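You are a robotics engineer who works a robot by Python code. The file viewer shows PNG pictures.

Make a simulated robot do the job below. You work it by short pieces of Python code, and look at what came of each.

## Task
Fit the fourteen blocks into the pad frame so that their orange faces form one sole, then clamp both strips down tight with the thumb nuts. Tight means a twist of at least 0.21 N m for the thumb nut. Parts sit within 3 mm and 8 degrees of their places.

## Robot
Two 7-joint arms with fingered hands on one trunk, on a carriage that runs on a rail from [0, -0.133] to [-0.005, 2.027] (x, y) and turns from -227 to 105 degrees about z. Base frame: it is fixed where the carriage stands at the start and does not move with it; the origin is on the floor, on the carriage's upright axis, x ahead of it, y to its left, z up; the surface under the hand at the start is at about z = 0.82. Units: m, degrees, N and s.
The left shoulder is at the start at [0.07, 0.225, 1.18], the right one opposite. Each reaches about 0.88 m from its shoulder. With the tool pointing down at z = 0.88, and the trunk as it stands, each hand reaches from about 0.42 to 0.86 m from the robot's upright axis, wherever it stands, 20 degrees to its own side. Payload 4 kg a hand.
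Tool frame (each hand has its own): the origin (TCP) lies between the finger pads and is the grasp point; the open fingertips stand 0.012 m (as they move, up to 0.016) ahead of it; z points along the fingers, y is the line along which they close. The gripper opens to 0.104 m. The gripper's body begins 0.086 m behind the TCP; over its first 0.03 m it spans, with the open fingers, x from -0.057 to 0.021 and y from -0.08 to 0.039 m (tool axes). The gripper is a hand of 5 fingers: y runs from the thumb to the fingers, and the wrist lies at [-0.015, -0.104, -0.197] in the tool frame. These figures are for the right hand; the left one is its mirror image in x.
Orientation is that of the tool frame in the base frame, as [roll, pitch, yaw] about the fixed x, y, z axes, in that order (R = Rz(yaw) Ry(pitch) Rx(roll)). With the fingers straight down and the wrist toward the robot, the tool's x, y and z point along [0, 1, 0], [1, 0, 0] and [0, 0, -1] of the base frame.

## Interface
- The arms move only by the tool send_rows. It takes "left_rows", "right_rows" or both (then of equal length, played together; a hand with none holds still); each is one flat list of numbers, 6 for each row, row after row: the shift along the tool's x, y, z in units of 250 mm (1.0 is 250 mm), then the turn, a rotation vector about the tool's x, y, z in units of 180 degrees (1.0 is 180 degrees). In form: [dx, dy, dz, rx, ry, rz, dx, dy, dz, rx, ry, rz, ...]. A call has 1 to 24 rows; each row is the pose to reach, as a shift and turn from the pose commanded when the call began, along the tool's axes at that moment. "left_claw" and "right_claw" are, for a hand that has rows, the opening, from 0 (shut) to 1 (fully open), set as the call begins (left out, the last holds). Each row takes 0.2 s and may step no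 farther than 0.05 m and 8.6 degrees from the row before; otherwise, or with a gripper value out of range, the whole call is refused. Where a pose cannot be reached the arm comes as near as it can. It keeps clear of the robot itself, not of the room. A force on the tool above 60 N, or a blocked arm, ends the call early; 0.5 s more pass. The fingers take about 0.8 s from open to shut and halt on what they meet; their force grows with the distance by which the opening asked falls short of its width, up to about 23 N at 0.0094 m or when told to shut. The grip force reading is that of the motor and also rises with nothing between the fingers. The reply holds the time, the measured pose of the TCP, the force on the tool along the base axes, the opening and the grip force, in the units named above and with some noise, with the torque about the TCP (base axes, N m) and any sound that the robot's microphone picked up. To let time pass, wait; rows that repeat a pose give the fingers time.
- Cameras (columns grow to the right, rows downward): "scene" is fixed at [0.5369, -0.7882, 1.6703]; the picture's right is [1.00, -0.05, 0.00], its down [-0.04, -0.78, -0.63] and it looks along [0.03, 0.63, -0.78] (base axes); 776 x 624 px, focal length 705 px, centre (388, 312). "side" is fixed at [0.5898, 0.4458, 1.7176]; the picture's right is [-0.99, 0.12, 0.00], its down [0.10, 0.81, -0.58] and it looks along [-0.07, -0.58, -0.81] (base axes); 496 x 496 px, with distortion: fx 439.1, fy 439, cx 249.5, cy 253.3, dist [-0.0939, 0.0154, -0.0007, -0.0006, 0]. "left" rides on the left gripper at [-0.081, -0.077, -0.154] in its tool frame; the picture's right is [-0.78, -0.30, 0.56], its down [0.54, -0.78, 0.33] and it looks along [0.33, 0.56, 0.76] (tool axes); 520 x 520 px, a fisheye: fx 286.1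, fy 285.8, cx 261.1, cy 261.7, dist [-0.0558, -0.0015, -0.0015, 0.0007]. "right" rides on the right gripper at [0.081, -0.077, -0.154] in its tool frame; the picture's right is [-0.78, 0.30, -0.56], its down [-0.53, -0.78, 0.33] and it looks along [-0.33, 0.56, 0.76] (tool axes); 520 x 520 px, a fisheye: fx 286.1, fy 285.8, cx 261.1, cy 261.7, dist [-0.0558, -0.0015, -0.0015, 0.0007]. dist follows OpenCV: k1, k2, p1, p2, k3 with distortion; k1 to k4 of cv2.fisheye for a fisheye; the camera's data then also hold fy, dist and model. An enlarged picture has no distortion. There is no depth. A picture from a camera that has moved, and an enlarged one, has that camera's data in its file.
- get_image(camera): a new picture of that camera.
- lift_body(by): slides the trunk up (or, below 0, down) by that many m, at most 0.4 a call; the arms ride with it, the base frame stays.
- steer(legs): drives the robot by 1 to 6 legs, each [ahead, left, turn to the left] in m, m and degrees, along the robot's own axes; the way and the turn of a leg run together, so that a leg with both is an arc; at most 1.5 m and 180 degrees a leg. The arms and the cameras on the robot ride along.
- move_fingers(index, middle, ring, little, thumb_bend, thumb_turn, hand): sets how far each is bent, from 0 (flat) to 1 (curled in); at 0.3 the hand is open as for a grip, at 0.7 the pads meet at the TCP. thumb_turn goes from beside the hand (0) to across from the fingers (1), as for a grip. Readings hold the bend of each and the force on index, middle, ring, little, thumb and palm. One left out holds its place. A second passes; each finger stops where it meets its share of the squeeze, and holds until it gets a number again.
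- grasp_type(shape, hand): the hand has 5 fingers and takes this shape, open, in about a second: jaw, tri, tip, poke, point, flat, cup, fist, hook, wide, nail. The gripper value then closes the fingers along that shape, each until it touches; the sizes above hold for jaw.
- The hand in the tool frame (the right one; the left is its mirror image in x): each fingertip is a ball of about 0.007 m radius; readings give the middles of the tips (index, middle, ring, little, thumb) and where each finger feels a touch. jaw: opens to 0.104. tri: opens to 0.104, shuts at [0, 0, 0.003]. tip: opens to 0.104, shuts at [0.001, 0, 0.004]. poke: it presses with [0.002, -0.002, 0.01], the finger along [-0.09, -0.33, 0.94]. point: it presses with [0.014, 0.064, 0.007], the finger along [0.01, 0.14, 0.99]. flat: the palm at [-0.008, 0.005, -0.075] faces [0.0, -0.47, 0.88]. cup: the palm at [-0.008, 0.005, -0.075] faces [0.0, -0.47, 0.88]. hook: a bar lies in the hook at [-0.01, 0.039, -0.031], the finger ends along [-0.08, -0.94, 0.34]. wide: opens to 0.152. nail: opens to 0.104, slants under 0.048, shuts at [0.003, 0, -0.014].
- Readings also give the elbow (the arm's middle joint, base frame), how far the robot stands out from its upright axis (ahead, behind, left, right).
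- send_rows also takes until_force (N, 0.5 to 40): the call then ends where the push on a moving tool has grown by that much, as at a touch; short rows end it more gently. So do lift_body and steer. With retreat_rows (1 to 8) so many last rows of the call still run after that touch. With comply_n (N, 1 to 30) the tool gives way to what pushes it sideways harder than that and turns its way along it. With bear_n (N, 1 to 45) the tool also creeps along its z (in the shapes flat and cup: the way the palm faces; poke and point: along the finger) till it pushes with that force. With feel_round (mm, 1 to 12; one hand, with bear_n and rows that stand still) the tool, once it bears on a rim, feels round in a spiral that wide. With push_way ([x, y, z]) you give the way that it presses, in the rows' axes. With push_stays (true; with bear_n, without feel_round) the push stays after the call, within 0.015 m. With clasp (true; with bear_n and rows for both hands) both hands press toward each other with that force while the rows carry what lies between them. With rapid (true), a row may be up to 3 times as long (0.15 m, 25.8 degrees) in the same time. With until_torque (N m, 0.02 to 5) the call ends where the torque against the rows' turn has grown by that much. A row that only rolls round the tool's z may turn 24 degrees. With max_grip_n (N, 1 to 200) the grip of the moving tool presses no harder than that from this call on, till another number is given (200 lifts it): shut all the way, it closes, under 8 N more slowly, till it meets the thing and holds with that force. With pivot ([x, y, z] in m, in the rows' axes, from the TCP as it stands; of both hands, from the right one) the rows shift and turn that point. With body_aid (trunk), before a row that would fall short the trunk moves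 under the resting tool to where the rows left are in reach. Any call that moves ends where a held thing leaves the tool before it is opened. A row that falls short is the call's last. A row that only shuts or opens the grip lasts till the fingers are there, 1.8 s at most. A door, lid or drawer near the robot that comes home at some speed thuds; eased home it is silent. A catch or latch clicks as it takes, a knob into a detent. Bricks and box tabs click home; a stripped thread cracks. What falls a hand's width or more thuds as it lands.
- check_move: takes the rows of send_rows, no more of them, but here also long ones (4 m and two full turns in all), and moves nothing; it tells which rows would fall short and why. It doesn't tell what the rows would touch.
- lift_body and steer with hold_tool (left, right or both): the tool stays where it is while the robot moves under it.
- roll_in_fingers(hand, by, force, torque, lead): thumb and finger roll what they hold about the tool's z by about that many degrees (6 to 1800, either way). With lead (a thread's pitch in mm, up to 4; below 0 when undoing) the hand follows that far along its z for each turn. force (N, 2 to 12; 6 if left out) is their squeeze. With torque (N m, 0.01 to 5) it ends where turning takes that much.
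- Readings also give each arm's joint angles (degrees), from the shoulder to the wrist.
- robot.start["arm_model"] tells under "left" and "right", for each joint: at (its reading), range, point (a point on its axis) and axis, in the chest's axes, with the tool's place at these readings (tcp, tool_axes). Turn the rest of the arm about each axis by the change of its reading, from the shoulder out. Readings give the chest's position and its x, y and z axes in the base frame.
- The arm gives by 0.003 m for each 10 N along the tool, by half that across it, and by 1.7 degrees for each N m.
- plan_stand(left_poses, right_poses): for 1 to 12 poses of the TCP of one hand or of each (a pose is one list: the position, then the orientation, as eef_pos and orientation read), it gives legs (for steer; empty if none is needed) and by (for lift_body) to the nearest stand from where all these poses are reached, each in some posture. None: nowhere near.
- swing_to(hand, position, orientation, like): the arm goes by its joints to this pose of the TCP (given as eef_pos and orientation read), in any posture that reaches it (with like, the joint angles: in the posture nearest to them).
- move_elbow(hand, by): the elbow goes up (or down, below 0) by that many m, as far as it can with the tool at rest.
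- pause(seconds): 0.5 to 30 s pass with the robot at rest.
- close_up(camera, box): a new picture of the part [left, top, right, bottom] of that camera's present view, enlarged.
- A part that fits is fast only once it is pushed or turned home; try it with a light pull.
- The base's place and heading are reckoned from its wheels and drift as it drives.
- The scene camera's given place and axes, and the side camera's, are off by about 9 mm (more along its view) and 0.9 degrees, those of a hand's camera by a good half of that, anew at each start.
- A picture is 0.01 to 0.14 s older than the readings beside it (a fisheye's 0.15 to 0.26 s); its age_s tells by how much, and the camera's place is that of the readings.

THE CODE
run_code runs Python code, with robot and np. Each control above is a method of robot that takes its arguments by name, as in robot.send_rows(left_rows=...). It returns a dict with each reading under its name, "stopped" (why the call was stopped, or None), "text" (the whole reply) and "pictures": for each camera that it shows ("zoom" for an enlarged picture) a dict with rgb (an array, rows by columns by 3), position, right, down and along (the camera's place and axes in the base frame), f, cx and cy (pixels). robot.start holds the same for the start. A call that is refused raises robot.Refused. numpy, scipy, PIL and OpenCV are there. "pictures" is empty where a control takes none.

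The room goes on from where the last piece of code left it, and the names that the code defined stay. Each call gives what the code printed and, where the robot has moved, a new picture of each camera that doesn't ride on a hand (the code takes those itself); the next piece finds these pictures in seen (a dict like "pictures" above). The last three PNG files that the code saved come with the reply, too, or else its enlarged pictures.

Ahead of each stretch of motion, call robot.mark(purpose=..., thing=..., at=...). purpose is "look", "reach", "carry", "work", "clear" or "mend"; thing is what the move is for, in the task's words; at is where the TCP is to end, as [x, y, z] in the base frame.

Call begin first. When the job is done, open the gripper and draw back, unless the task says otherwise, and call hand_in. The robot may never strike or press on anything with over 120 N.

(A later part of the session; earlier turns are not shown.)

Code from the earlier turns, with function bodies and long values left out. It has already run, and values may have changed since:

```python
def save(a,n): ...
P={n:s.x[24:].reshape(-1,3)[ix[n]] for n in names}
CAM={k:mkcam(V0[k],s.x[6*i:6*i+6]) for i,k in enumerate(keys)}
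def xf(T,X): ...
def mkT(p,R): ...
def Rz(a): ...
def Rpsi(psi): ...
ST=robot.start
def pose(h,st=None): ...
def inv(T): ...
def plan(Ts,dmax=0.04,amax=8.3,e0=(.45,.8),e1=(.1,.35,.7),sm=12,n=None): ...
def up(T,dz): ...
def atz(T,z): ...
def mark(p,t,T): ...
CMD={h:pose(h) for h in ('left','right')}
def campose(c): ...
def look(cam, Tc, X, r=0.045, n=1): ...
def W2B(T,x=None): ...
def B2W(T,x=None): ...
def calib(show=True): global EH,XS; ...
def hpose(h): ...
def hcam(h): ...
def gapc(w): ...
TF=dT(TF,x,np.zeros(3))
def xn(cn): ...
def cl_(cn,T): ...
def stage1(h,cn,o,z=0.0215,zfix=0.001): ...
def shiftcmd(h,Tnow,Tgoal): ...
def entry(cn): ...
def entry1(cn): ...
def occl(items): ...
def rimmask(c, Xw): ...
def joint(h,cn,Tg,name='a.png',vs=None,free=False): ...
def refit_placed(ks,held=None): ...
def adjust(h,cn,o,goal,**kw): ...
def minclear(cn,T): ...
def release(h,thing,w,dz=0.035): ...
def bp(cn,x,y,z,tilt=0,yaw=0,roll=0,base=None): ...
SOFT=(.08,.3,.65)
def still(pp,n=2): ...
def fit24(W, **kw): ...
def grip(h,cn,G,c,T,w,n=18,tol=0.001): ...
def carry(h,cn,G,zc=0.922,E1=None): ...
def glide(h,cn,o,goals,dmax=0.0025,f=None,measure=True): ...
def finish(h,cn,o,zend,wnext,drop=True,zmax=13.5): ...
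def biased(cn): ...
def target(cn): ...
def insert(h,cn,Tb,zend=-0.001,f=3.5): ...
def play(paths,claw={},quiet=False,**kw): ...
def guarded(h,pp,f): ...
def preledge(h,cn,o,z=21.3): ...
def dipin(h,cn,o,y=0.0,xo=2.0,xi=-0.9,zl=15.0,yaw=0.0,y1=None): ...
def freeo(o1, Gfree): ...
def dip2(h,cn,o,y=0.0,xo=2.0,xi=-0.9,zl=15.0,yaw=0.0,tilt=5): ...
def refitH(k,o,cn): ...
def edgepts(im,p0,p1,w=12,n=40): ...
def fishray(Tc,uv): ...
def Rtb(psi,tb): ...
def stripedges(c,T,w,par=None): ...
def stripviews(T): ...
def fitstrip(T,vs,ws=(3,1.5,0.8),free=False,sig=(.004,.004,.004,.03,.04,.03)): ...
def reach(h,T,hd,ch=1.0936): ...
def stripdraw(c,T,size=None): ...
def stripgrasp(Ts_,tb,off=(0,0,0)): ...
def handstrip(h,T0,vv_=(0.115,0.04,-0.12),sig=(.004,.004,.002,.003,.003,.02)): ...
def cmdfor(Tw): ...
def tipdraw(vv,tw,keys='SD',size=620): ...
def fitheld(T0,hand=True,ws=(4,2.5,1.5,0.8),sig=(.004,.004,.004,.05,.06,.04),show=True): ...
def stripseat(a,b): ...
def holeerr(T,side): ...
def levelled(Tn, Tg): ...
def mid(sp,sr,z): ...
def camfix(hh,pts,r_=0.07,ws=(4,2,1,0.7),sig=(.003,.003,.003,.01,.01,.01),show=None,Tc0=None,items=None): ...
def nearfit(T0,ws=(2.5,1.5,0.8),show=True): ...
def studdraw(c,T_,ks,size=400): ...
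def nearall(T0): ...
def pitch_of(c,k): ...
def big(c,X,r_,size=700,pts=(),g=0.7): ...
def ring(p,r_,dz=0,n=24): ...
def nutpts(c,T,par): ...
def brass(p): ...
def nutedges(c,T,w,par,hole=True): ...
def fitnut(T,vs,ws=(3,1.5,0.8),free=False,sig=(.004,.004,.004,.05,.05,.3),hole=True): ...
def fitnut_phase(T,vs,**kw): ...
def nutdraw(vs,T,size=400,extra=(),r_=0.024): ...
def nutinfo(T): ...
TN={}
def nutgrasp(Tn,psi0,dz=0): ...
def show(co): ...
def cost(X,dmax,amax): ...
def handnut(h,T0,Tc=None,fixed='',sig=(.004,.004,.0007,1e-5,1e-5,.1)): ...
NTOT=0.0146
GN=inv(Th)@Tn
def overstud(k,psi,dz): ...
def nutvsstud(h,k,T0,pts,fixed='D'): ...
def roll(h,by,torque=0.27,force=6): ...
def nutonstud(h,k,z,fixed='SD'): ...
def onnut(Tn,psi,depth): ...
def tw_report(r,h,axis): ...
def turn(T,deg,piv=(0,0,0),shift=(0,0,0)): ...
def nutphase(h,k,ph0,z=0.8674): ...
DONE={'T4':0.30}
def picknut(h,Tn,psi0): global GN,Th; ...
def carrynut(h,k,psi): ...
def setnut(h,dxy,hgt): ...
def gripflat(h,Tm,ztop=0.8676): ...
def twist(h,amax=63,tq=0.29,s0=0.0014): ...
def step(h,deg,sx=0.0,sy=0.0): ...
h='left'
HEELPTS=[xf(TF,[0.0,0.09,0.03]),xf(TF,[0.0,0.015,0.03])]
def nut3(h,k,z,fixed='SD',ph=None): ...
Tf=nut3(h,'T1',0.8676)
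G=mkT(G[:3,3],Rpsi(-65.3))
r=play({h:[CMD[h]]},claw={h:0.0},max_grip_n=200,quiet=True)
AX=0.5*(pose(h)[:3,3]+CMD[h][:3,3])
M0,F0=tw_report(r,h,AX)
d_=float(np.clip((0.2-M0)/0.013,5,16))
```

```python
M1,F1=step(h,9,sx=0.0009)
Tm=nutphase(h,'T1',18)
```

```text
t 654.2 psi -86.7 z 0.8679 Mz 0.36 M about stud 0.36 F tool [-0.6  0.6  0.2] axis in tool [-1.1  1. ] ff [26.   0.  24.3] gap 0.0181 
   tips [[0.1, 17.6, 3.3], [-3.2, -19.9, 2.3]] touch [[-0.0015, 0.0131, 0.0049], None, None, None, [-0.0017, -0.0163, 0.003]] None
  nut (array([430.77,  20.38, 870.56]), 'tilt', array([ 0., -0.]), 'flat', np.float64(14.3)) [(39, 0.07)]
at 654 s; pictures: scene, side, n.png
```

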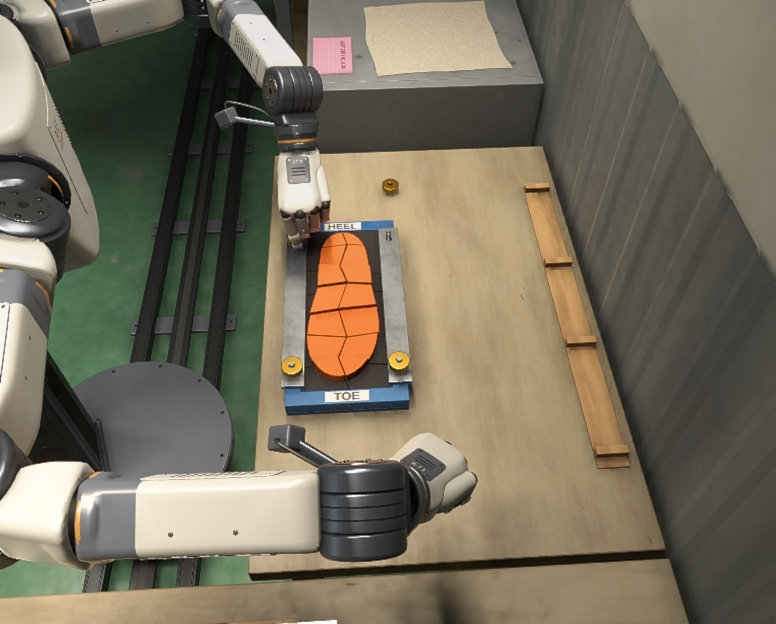

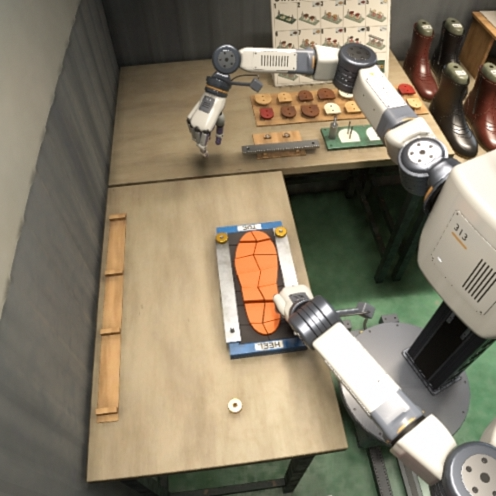

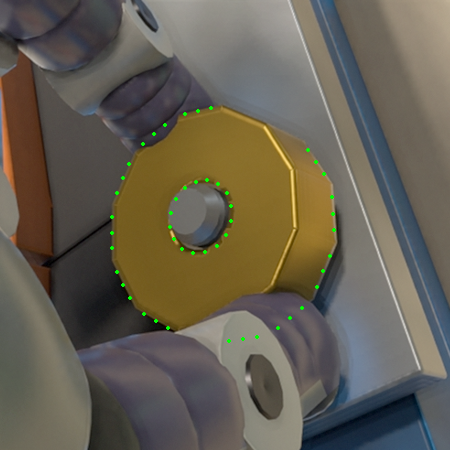

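```python
print([l for l in ST['text'].split('\n') if not l.startswith(('left','right','chest','stands','robot x','trunk','clock'))])
DONE['T1']=0.36
A=CMD[h].copy(); U=up(A,0.024); mark('clear','thumb nut',U)
r=play({h:[A,up(A,0.004),up(A,0.013),U]},claw={h:gapc(0.042)},max_grip_n=8,quiet=True)
G=W2B(nutgrasp(TN['N2'],-41,0.023)); A=CMD[h].copy()
m1=mkT(0.85*A[:3,3]+0.15*G[:3,3],Rpsi(-80)); m1[2,3]=0.897; m2=mkT(0.13*A[:3,3]+0.87*G[:3,3],Rpsi(-45)); m2[2,3]=0.88
pp=still(plan([A,m1,m2,G],dmax=0.036,e1=SOFT)); print(len(pp))
mark('reach','thumb nut',up(G,-0.022))
r=play({h:pp})
T_,vs=handnut(h,TN['N2'],sig=(.004,.004,1e-6,1e-5,1e-5,.2)); Tn=T_; print(np.round((Tn[:3,3]-TN['N2'][:3,3])*1e3,1))
Th=B2W(hpose(h)); print('nut in tool',np.round(xf(inv(Th),Tn[:3,3])*1e3,1))
save(nutdraw(vs,Tn,400,r_=0.035),'n.png')
```

```text
[]
12
left t=659.2 stop=None pos=[0.5889, 0.1791, 0.8558] ori=[179.9, 0.3, 48.3] F=[0.3, -0.8, 0.2] M=[0.03, 0.0, 0.0] gap=0.0424 ff=[0.0, 0.0, 0.0, 0.1, 0.0, 0.1] q=[90.9, 21.3, -97.6, 79.6, 95.1, -46.0, -4.4] off [-2.2  1.   0.1] 0.28
(array([590.45, 175.03, 833.8 ]), 'tilt', array([-0.,  0.]), 'flat', np.float64(18.6)) [(49, 0.08)] 0.09
[ 0.3 -0.4  0. ]
nut in tool [ 0.8  1.9 22. ]
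at 659 s; pictures: scene, side, n.png
```

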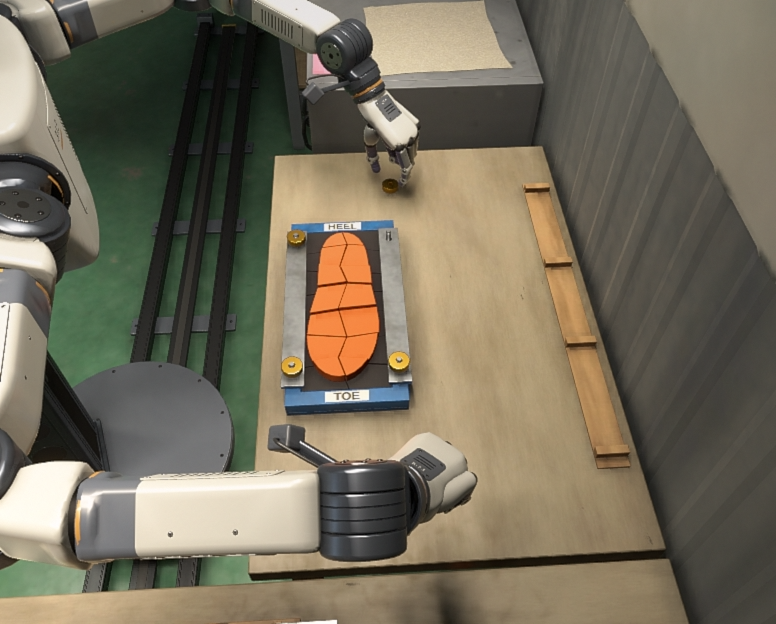

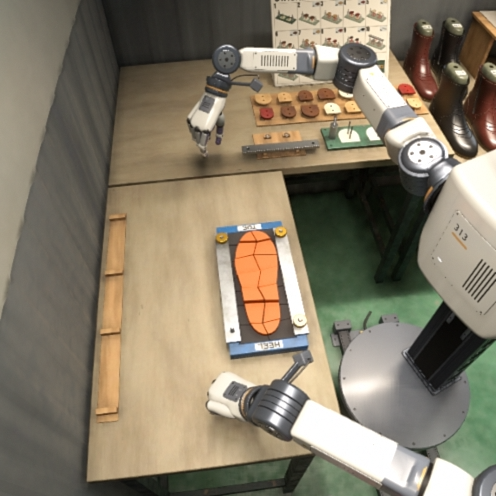

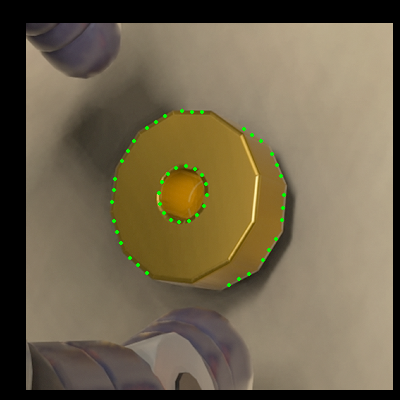

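```python
PC=np.array([0.0002,0,0.0034])
Tn=picknut(h,Tn,-41)
r=carrynut(h,'T2',-22)
Tn,Tn1=nutvsstud(h,'T2',B2W(hpose(h))@GN,HEELPTS,fixed='SD')
```

```text
left t=660.8 stop=None pos=[0.5912, 0.1776, 0.8343] ori=[-179.8, -0.1, 48.3] F=[0.2, 0.2, 0.7] M=[0.01, 0.02, -0.01] gap=0.0424 ff=[0.1, 0.0, 0.0, 0.1, 0.1, 0.1] q=[89.7, 20.3, -99.5, 78.6, 94.3, -43.8, -4.5] off [-1.   0.1  0.6] 0.2
left t=662.4 stop=None pos=[0.5911, 0.1777, 0.8343] ori=[-179.8, -0.2, 48.3] F=[-0.3, 0.2, 0.1] M=[0.02, -0.01, -0.01] gap=0.0231 ff=[6.9, 0.0, 0.0, 0.0, 6.8, 0.0] q=[89.7, 20.3, -99.5, 78.6, 94.2, -43.8, -4.5] off [-0.8  0.2  0.5] 0.19
[[-0.0001, 0.0177, 0.0036], [0.0087, -0.0031, -0.0521], [0.0247, -0.0064, -0.0598], [0.0361, -0.008, -0.0669], [-0.0004, -0.0208, 0.003]] [[0.0017, 0.0128, 0.0037], None, None, None, [-0.0011, -0.0154, 0.0039]]
(array([590.64, 175.4 , 833.8 ]), 'tilt', array([-0., -0.]), 'flat', np.float64(19.9)) [(43, 0.12)] 0.151
nut in tool [ 0.8 -0.3  0.4]
left t=665.1 stop=None pos=[0.5792, 0.0224, 0.8892] ori=[180.0, -0.2, 67.6] F=[1.1, -0.5, -0.2] M=[0.0, -0.01, 0.02] gap=0.0231 ff=[7.3, 0.1, 0.0, 0.0, 7.4, 0.0] q=[101.0, 1.1, -103.9, 82.7, 74.9, -50.6, 49.5] off [-0.7 -0.  -1.5] 0.32
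left cam shift [ 0.77  5.35 -0.55  1.11 -0.22 -1.13] 262 0.14
by grasp [-1.   0.9  2.3]
(array([577.59,  21.4 , 888.86]), 'tilt', array([-0.6, -1. ]), 'flat', np.float64(11.0)) [(42, 0.1), (43, 0.16), (6, 1.06)] collar - stud tip [-1.4  1.2  3.4]
at 665 s; pictures: scene, side, n.png
```

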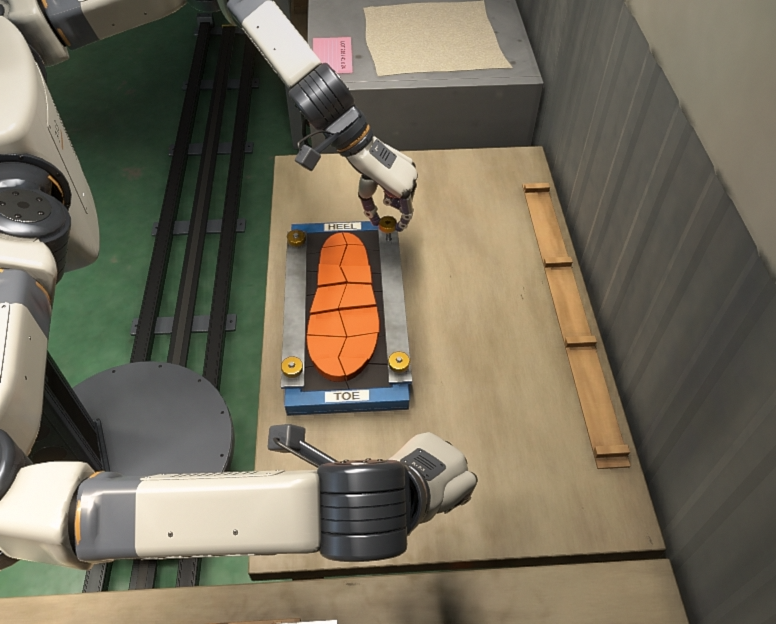

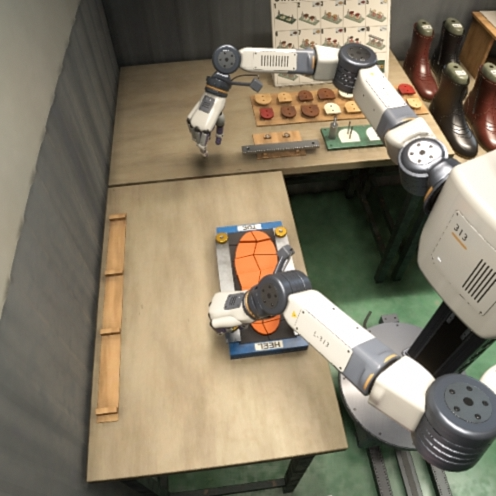

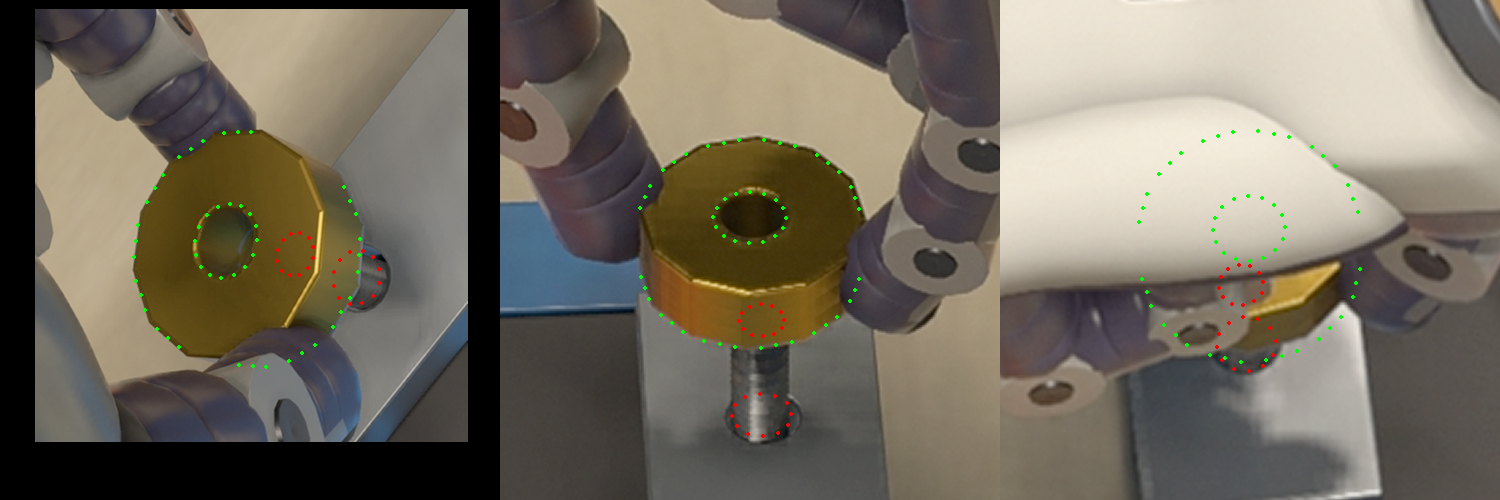

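```python
X=np.array(P['T2']); Xn=xf(Tn,[0,0,-0.008])
vs=[look('scene',campose(CAM['S']),Xn,0.025,n=2),look('side',campose(CAM['D']),Xn,0.025,n=2)]
for d0 in ((0,0,0),(0,-0.001,0.001),(0,-0.0018,0.0018)):
    T0=mkT(Tn[:3,3]+d0,Rz(np.radians(11)))
    T_,par,info,cs_=fitnut(T0,vs,ws=(2,1.2,0.8),sig=(.003,.003,.003,.01,.01,.1)); print(nutinfo(T_),info,round(cs_,3),np.round((xf(T_,[0,0,-NTOT])-X)*1e3,1))
print('reading',np.round((xf(B2W(hpose(h))@GN,[0,0,-NTOT])-X)*1e3,1))
Tr=camfix(h,HEELPTS+[xf(TF,[0,-0.06,0.03])],0.05,ws=(4,2.5,1.5,0.8),sig=(.002,.002,.0015,.004,.004,.004))
print('by grasp',np.round((xf(Tr@inv(EH[h])@GN,[0,0,-NTOT])-X)*1e3,1))
cH=look(h,Tr,Xn,0.035)
T3_,par,info,cs_=fitnut(T_,vs+[cH],ws=(1.5,0.8),sig=(.003,.003,.003,.02,.02,.1)); print(nutinfo(T3_),info,np.round((xf(T3_,[0,0,-NTOT])-X)*1e3,1))
save(nutdraw(vs+[cH],T3_,500,extra=[(ring(X,0.004,-0.0178,12),(255,0,0))],r_=0.03),'n.png')
```

```text
(array([577.96,  20.11, 890.3 ]), 'tilt', array([ 0.3, -0.6]), 'flat', np.float64(9.3)) [(44, 0.06), (13, 0.17)] 0.138 [-1.3 -0.2  4.8]
(array([577.96,  20.12, 890.3 ]), 'tilt', array([ 0.3, -0.6]), 'flat', np.float64(9.3)) [(44, 0.06), (13, 0.17)] 0.138 [-1.3 -0.2  4.8]
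(array([577.96,  20.11, 890.3 ]), 'tilt', array([ 0.3, -0.6]), 'flat', np.float64(9.3)) [(44, 0.05), (13, 0.19)] 0.139 [-1.3 -0.2  4.8]
reading [0.  0.  3.8]
left cam shift [ 0.67  0.37  0.51 -0.11  0.06 -0.04] 386 0.11
by grasp [-0.4  0.1  2.4]
(array([577.87,  20.02, 890.25]), 'tilt', array([ 1.2, -0.7]), 'flat', np.float64(10.0)) [(45, 0.12), (10, 0.08), (42, 0.1)] [-1.6 -0.3  4.8]
at 665 s; pictures: n.png
```

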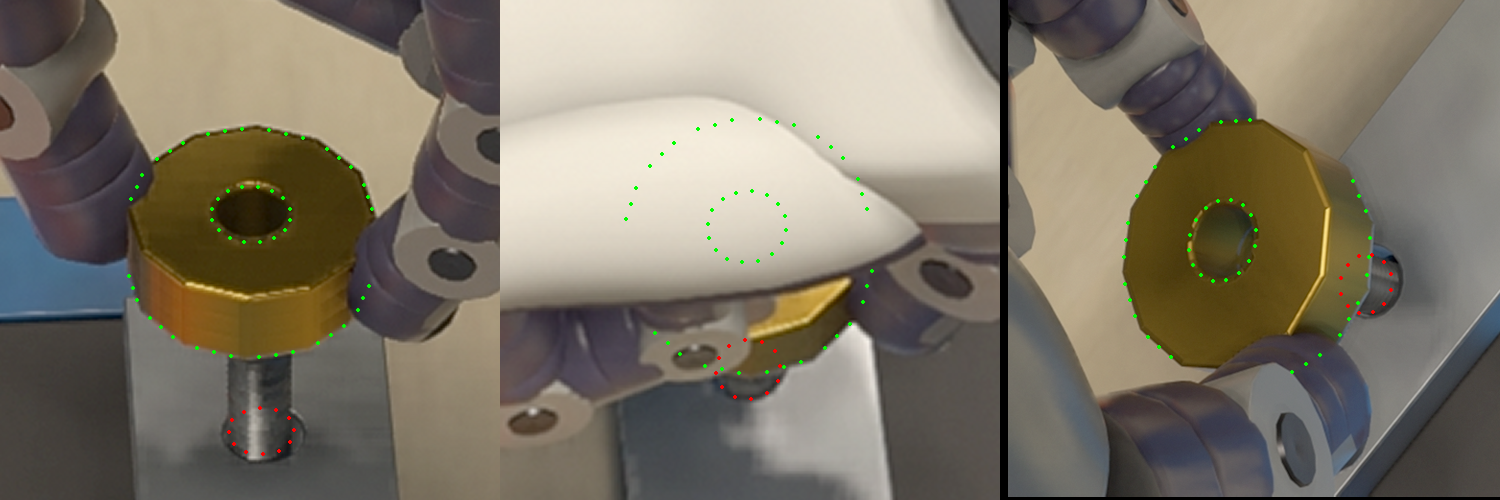

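```python
Tn=T3_
r=setnut(h,(0.0011,0.0002),0.0048)
def fix2(T0,k):
    X=np.array(P[k]); Xn=xf(T0,[0,0,-0.008]); vs=[look('scene',campose(CAM['S']),Xn,0.025),look('side',campose(CAM['D']),Xn,0.025)]
    T_,par,info,cs_=fitnut(T0,vs,ws=(2.5,1.5,0.8),sig=(.002,.002,.003,.02,.02,.1)); print(nutinfo(T_),info,np.round((xf(T_,[0,0,-NTOT])-X)*1e3,1))
    save(nutdraw(vs+[look(h,hcam(h),Xn,0.035)],T_,450,r_=0.03),'n.png'); return T_
Tn=fix2(mkT(np.r_[P['T2'][:2],0.8733],Tn[:3,:3]),'T2')
```

```text
left t=667.0 stop=stopped in row 7 (left hand): the force on the tool changed by as much as was asked; the commanded pose now lies on the row's line, as far along as the tool got pos=[0.5814, 0.0236, 0.884] ori=[180.0, -0.1, 67.6] F=[0.8, -0.4, 1.1] M=[-0.03, 0.01, 0.01] gap=0.0218 ff=[7.3, 0.1, 0.0, 0.1, 7.1, 0.1] q=[100.4, 1.1, -104.0, 82.2, 74.6, -50.4, 49.1] off [ 0.6  1.  13.3] 0.14
dz -0.0057 [[0.0007, 0.013, 0.0045], None, None, None, [0.0001, -0.015, 0.0028]]
(array([577.39,  20.16, 872.61]), 'tilt', array([ 1.3, -0.4]), 'flat', np.float64(6.5)) [(15, 0.3), (5, 0.06)] [ -2.1  -0.2 -12.8]
at 667 s; pictures: scene, side, n.png
```

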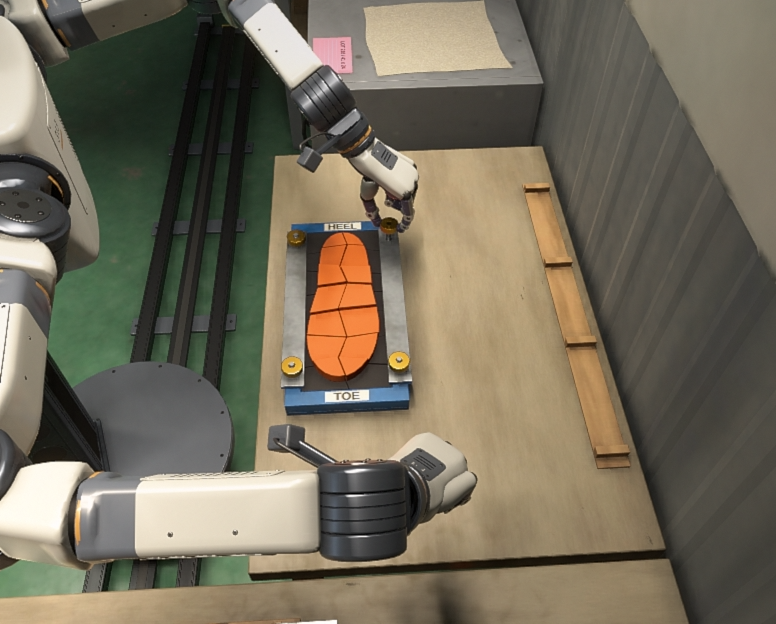

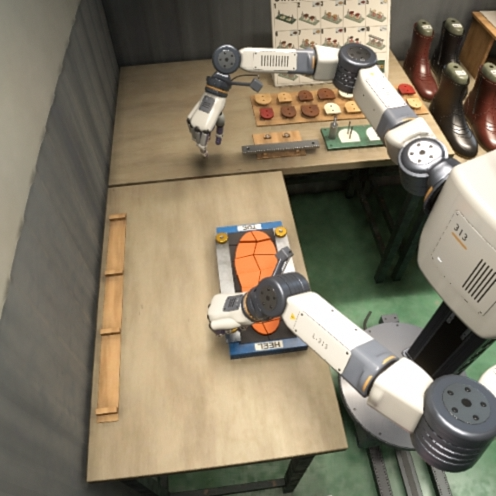

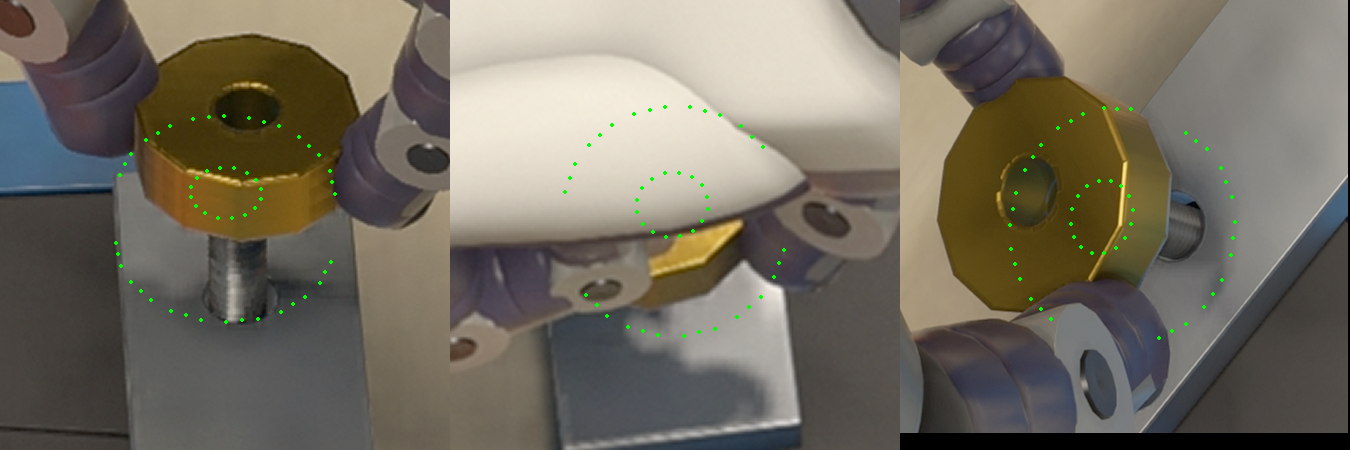

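```python
Tn=fix2(mkT(np.r_[0.5802,0.0215,0.885],Tn[:3,:3]),'T2')
Tr=camfix(h,HEELPTS+[xf(TF,[0,-0.06,0.03])],0.05,ws=(4,2.5,1.5,0.8),sig=(.002,.002,.0015,.004,.004,.004))
Xn=xf(Tn,[0,0,-0.008]); vs=[look('scene',campose(CAM['S']),Xn,0.025,n=2),look('side',campose(CAM['D']),Xn,0.025,n=2),look(h,Tr,Xn,0.035)]
T3_,par,info,cs_=fitnut(Tn,vs,ws=(1.5,0.8),sig=(.003,.003,.003,.04,.04,.1)); print(nutinfo(T3_),info,np.round((xf(T3_,[0,0,-NTOT])-X)*1e3,1))
save(nutdraw(vs,T3_,500,extra=[(ring(X,0.004,-0.0178,12),(255,0,0))],r_=0.03),'n.png')
```

```text
(array([580.3 ,  21.89, 885.96]), 'tilt', array([0.8, 1.5]), 'flat', np.float64(9.1)) [(47, 0.06), (10, 0.06)] [0.9 1.1 0.5]
left cam shift [-1.11 -0.03  0.18 -0.15  0.12  0.  ] 330 0.1
(array([580.4 ,  21.94, 885.96]), 'tilt', array([2., 2.]), 'flat', np.float64(8.9)) [(46, 0.09), (10, 0.04), (45, 0.07)] [0.7 1.  0.5]
at 667 s; pictures: n.png
```

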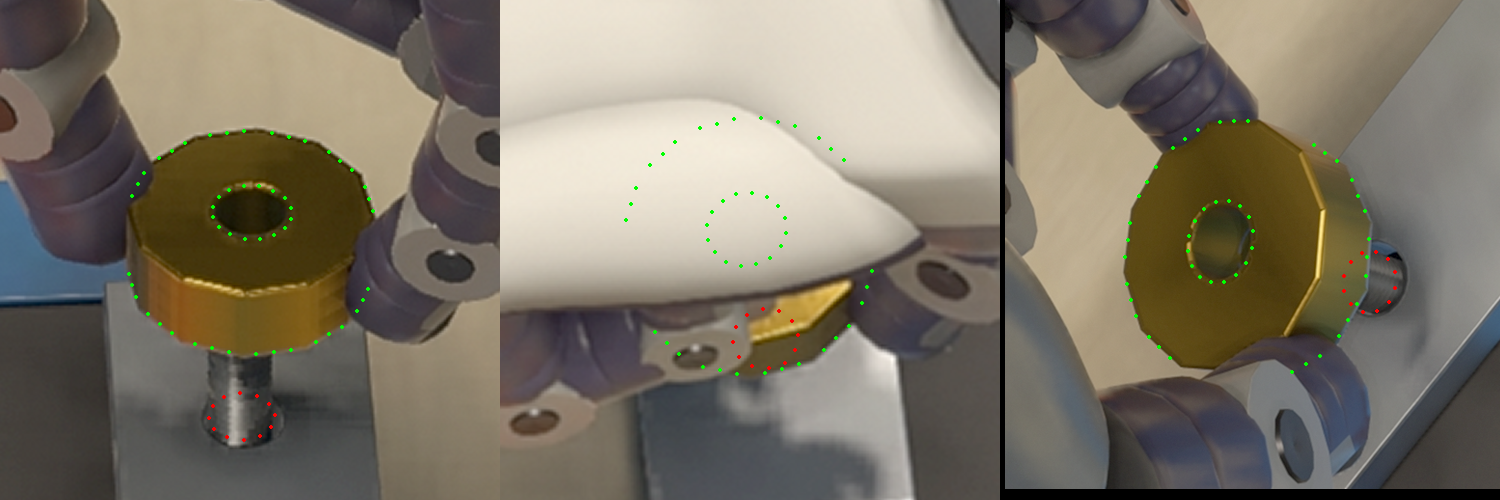

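```python
A=CMD[h].copy(); A[:3,3]+=[-0.0009,-0.0016,0.0012]; z0=ST[h+'_eef_pos'][2]
mark('mend','thumb nut',up(A,-0.014))
ds=np.r_[0,0,0.0008,0.0017,0.0028,0.004,0.0055,0.007,0.0085,0.010,0.0112,np.arange(0.012,0.0172,0.0008)]
r=play({h:[up(A,-d_) for d_ in ds]},until_force=2.2); dz=ST[h+'_eef_pos'][2]-z0; print('dz',dz)
CMD[h]=atz(A,ST[h+'_eef_pos'][2])
Tn=fix2(mkT(np.r_[P['T2'][:2],0.886+dz],Tn[:3,:3]),'T2')
```

```text
left t=668.7 stop=stopped in row 6 (left hand): the force on the tool changed by as much as was asked; the commanded pose now lies on the row's line, as far along as the tool got pos=[0.5794, 0.0217, 0.8832] ori=[180.0, -0.2, 67.6] F=[-0.5, 0.8, -0.4] M=[0.0, -0.01, 0.03] gap=0.0218 ff=[6.3, 0.1, 0.1, 0.1, 7.2, 0.0] q=[100.3, 0.8, -103.9, 82.2, 74.3, -50.6, 49.5] off [-0.5  0.7 14.8] 0.23
dz -0.0008000000000000229
(array([579.1 ,  18.97, 884.47]), 'tilt', array([-0.5, -2.7]), 'flat', np.float64(9.1)) [(49, 0.04), (12, 0.14)] [ 0.  -0.8 -1. ]
at 669 s; pictures: scene, side, n.png
```

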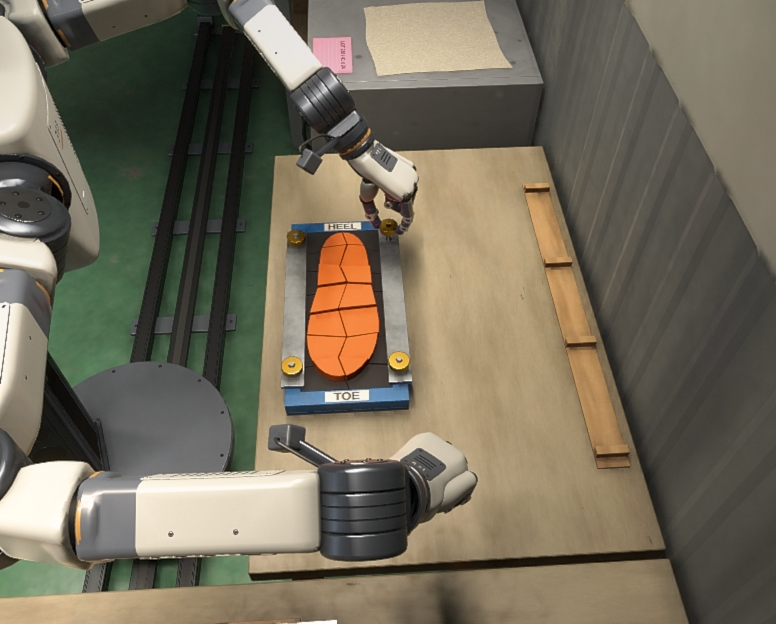

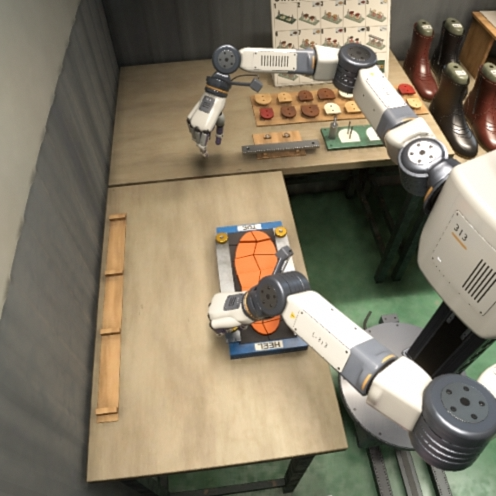

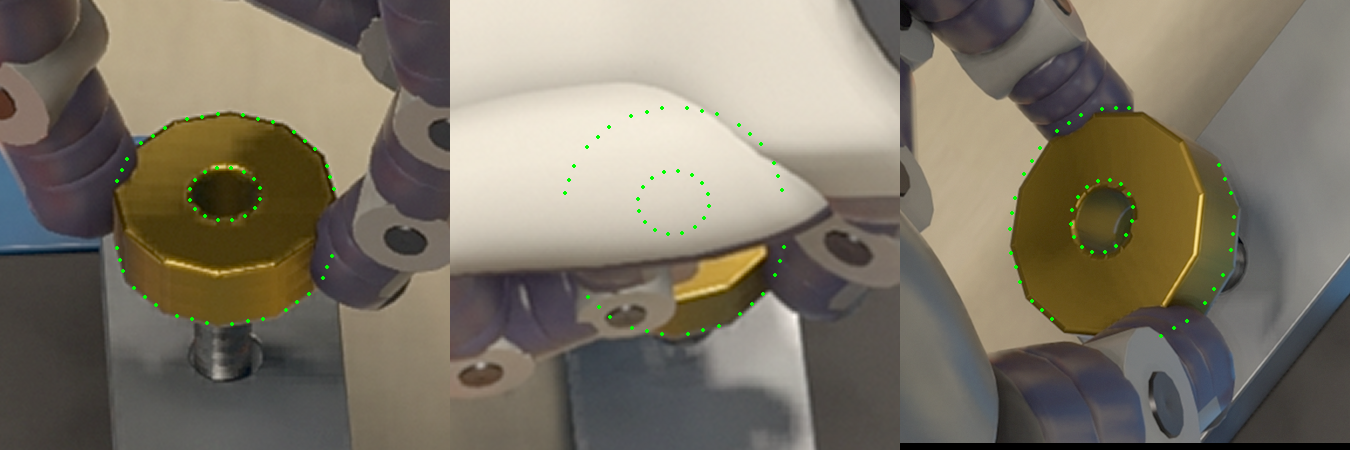

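```python
def fix3(T0,k):
    X=np.array(P[k]); Tr=camfix(h,HEELPTS+[xf(TF,[0,-0.06,0.03])],0.05,ws=(4,2.5,1.5,0.8),sig=(.002,.002,.0015,.004,.004,.004))
    Xn=xf(T0,[0,0,-0.008]); vs=[look('scene',campose(CAM['S']),Xn,0.025,n=2),look('side',campose(CAM['D']),Xn,0.025,n=2),look(h,Tr,Xn,0.035)]
    T_,par,info,cs_=fitnut(T0,vs,ws=(2,1.2,0.8),sig=(.003,.003,.003,.08,.08,.1)); print(nutinfo(T_),info,'top',np.round((T_[:3,3]-X)*1e3,1),'collar',np.round((xf(T_,[0,0,-NTOT])-X)*1e3,1))
    save(nutdraw(vs,T_,500,extra=[(ring(X,0.004,-0.0178,12),(255,0,0))],r_=0.03),'n.png'); return T_
Tn=fix3(Tn,'T2'); print(ST['left_touch'],ST['left_fingertips'])
```

```text
left cam shift [-0.54 -1.01  0.55 -0.2   0.16  0.01] 359 0.1
(array([579.02,  18.85, 884.49]), 'tilt', array([ 0.6, -2.6]), 'flat', np.float64(9.2)) [(50, 0.09), (10, 0.06), (43, 0.08)] top [-0.2 -1.6 13.6] collar [-0.3 -0.9 -1. ]
[[0.0017, 0.0132, 0.0035], None, None, None, [-0.0005, -0.0155, 0.004]] [[-0.0001, 0.0177, 0.0036], [0.0076, -0.0023, -0.0581], [0.0245, -0.0033, -0.066], [0.0377, -0.0063, -0.0705], [-0.0009, -0.02, 0.0037]]
at 669 s; pictures: n.png
```

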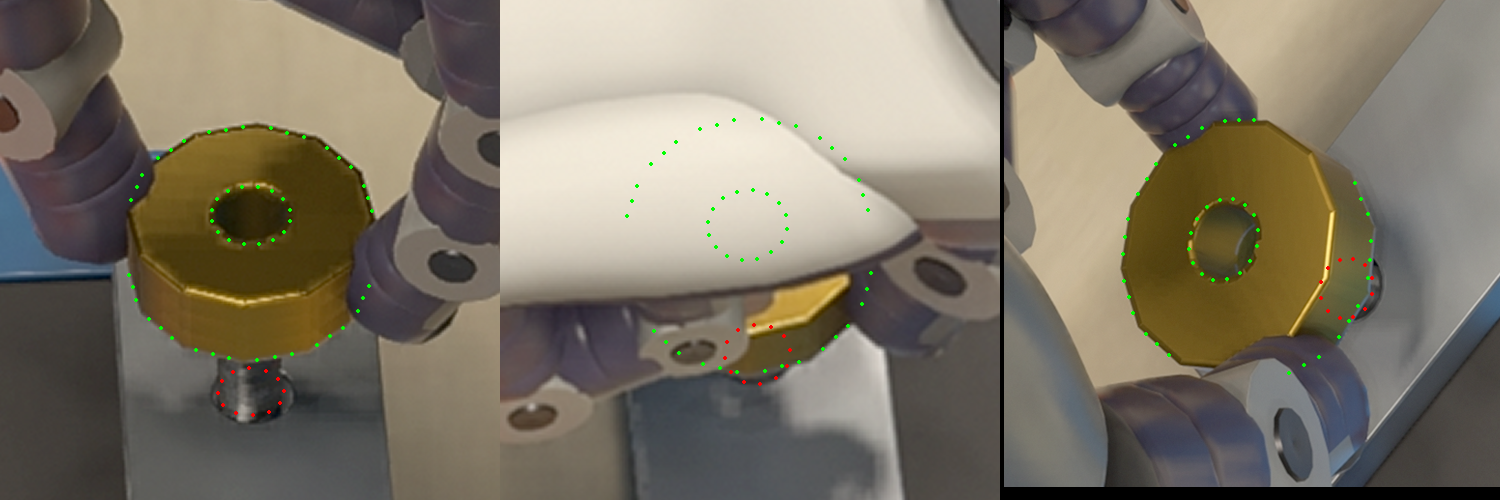

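```python
A=CMD[h].copy(); A[:3,3]+=[0.0001,0.0009,0.0003]; z0=ST[h+'_eef_pos'][2]
ds=np.r_[0,0.0006,0.0014,0.0024,0.0036,0.005,0.0065,0.008,0.0092,np.arange(0.010,0.0152,0.0008)]
r=play({h:[up(A,-d_) for d_ in ds]},until_force=3.2); dz=ST[h+'_eef_pos'][2]-z0; print('dz',dz)
CMD[h]=atz(A,ST[h+'_eef_pos'][2])
Tn=fix3(mkT(np.r_[P['T2'][:2],0.8845+dz],Rz(np.radians(9.2))),'T2')
```

```text
left t=672.1 stop=None pos=[0.5798, 0.0231, 0.8722] ori=[179.9, -0.1, 67.6] F=[0.6, -0.3, 0.4] M=[0.0, 0.02, 0.0] gap=0.0223 ff=[7.4, 0.0, 0.0, 0.0, 7.3, 0.0] q=[99.1, 1.0, -104.5, 82.4, 72.6, -49.9, 50.3] off [-0.2  1.2  3.5] 0.13
dz -0.01100000000000001
left cam shift [-0.11  0.07  0.43 -0.16  0.16 -0.  ] 332 0.09
(array([579.09,  20.11, 872.76]), 'tilt', array([ 1.5, -1.9]), 'flat', np.float64(11.7)) [(44, 0.09), (10, 0.11), (42, 0.09)] top [-0.1 -0.3  1.9] collar [ -0.5   0.2 -12.7]
at 672 s; pictures: scene, side, n.png
```

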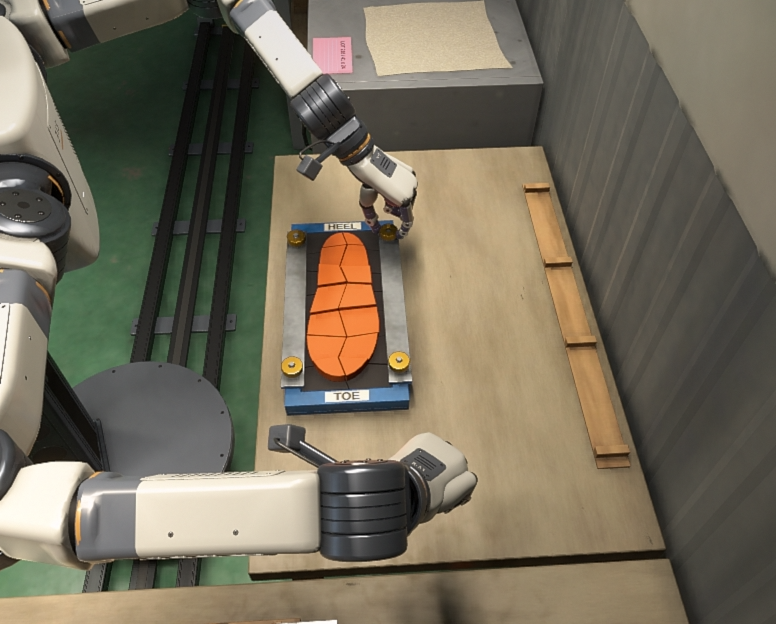

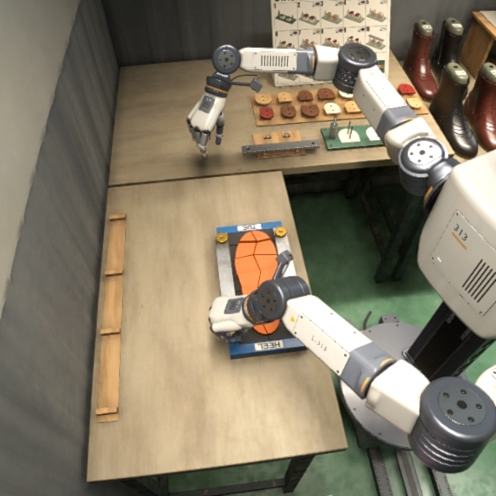

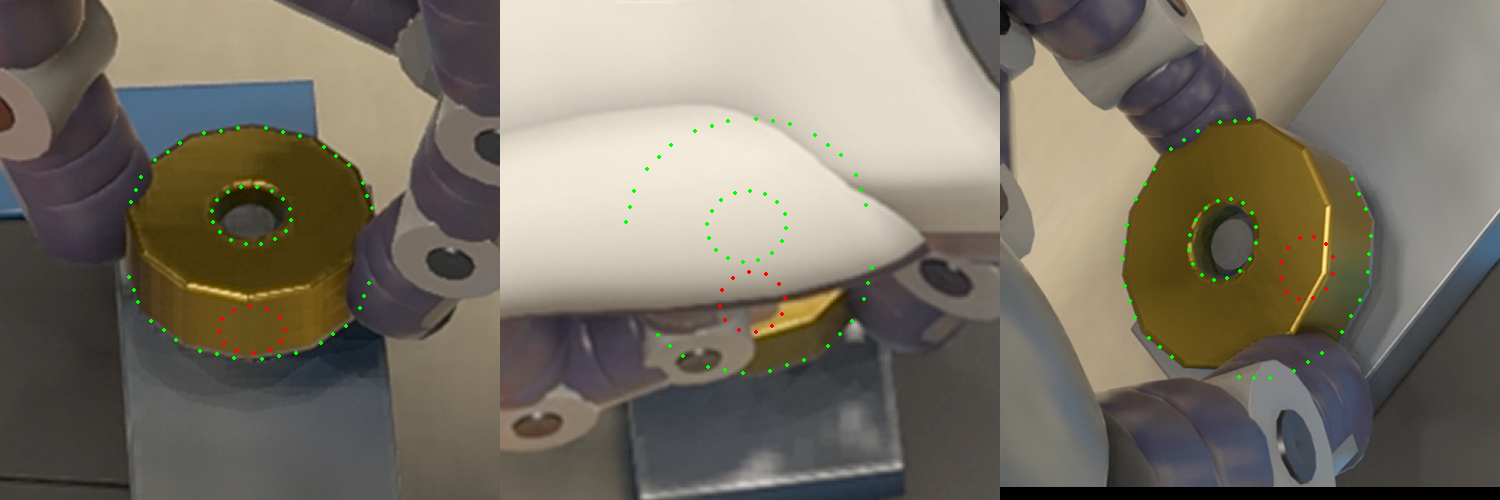

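```python
print([l for l in ST['text'].split('\n') if not l.startswith(('left_','right_','chest','stands','robot x','trunk','clock'))])
mark('work','thumb nut',up(CMD[h],-0.0052))
r=roll(h,1180,torque=0.1)
Tf=nut3(h,'T2',0.8688)
Tm=nutonstud(h,'T2',Tf[2,3],'SD')
```

```text
["left joints allow a turn about the tool's z of: [90.0, -70.0]"]
None
['clock: 731.4', 'left_eef_pos: [0.5794, 0.0213, 0.8688]', 'left_orientation: [180.0, -0.1, 67.6]', 'left_contact_force: [0.2, -0.3, 0.6]', 'left_moment: [-0.02, 0.0, -0.01]', 'left_finger_gap: 0.0254', 'left_grasp_force: 0.1', 'left_finger forces: [0.1, 0.0, 0.1, 0.0, 0.1, 0.0]', 'left_fingertips: [[-0.0083, 0.0214, 0.0046], [0.0083, -0.0033, -0.0508], [0.0247, -0.0059, -0.0592], [0.0367, -0.0067, -0.0648], [0.0082, -0.0229, 0.0047]]', 'left_joint angles: [98.7, 0.9, -104.7, 82.4, 72.2, -49.7, 50.6]', 'fingers rolled: 1132.0', 'strokes: 30']
fixed cams (array([578.89,  20.28, 868.56]), 'tilt', array([0.3, 0.4]), 'flat', np.float64(3.5)) [(39, 0.07), (11, 0.32)]
(array([578.05,  18.75, 871.01]), 'tilt', array([ 0., -0.]), 'flat', np.float64(2.7)) [(42, 0.04)] nut in tool [-0.2 -1.1 -2.3]
at 731 s; pictures: scene, side, n.png
```

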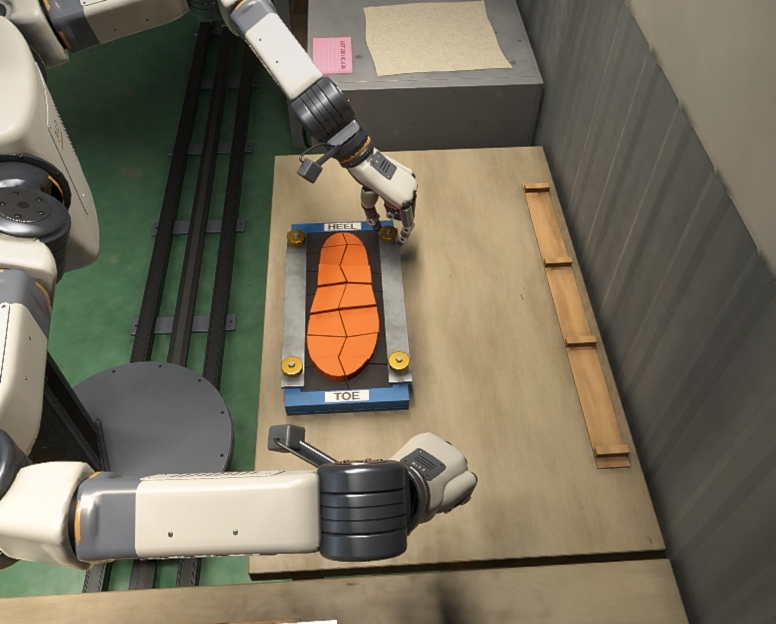

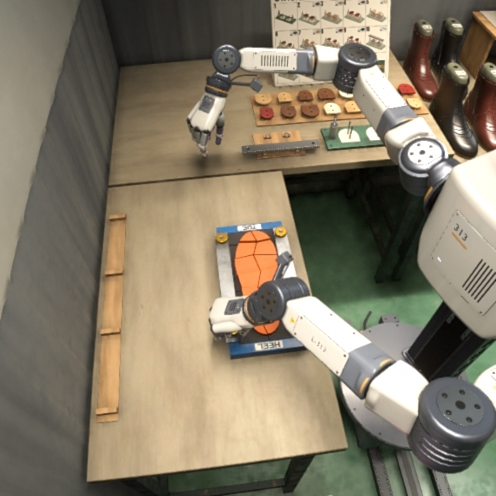

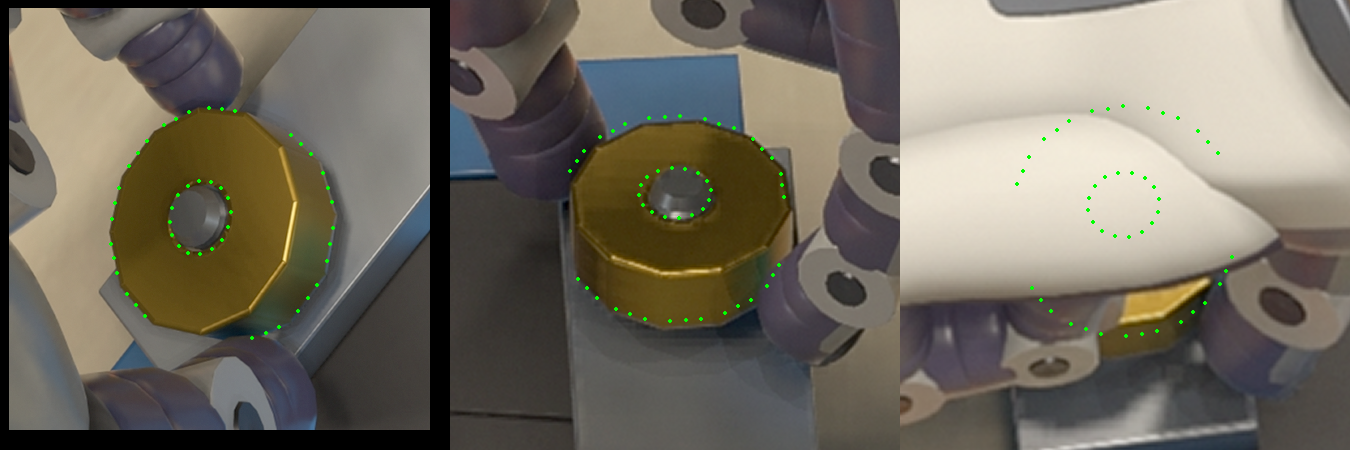

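```python
r=roll(h,600,torque=0.1)
Tf=nut3(h,'T2',0.8676)
Tm=nutonstud(h,'T2',0.8676,'SD')
```

```text
the twist at the wrist rose to the torque asked for
['clock: 768.4', 'left_eef_pos: [0.5809, 0.023, 0.8705]', 'left_orientation: [-180.0, -0.1, 37.2]', 'left_contact_force: [-0.4, 0.4, 0.1]', 'left_mean force: [0.06, 0.05, -0.02]', 'left_moment: [-0.03, 0.0, -0.03]', 'left_finger_gap: 0.032', 'left_grasp_force: 0.0', 'left_finger forces: [0.0, 0.1, 0.1, 0.1, 0.1, 0.0]', 'left_fingertips: [[0.0002, 0.0229, 0.0038], [0.0092, -0.0038, -0.0471], [0.0251, -0.0074, -0.0553], [0.0364, -0.0082, -0.0621], [-0.0015, -0.0238, 0.0026]]', 'left_joint angles: [90.8, 3.3, -95.0, 73.8, 93.5, -48.5, -2.5]', 'fingers rolled: 326.0', 'strokes: 11', 'stopped: the twist at the wrist rose to the torque asked for']
fixed cams (array([578.83,  20.41, 868.  ]), 'tilt', array([-0.1, -0.8]), 'flat', np.float64(17.4)) [(32, 0.06), (7, 0.15)]
(array([578.86,  20.26, 870.64]), 'tilt', array([0., 0.]), 'flat', np.float64(17.8)) [(41, 0.03)] nut in tool [-1.4 -1.1 -0.2]
at 768 s; pictures: scene, side, n.png
```

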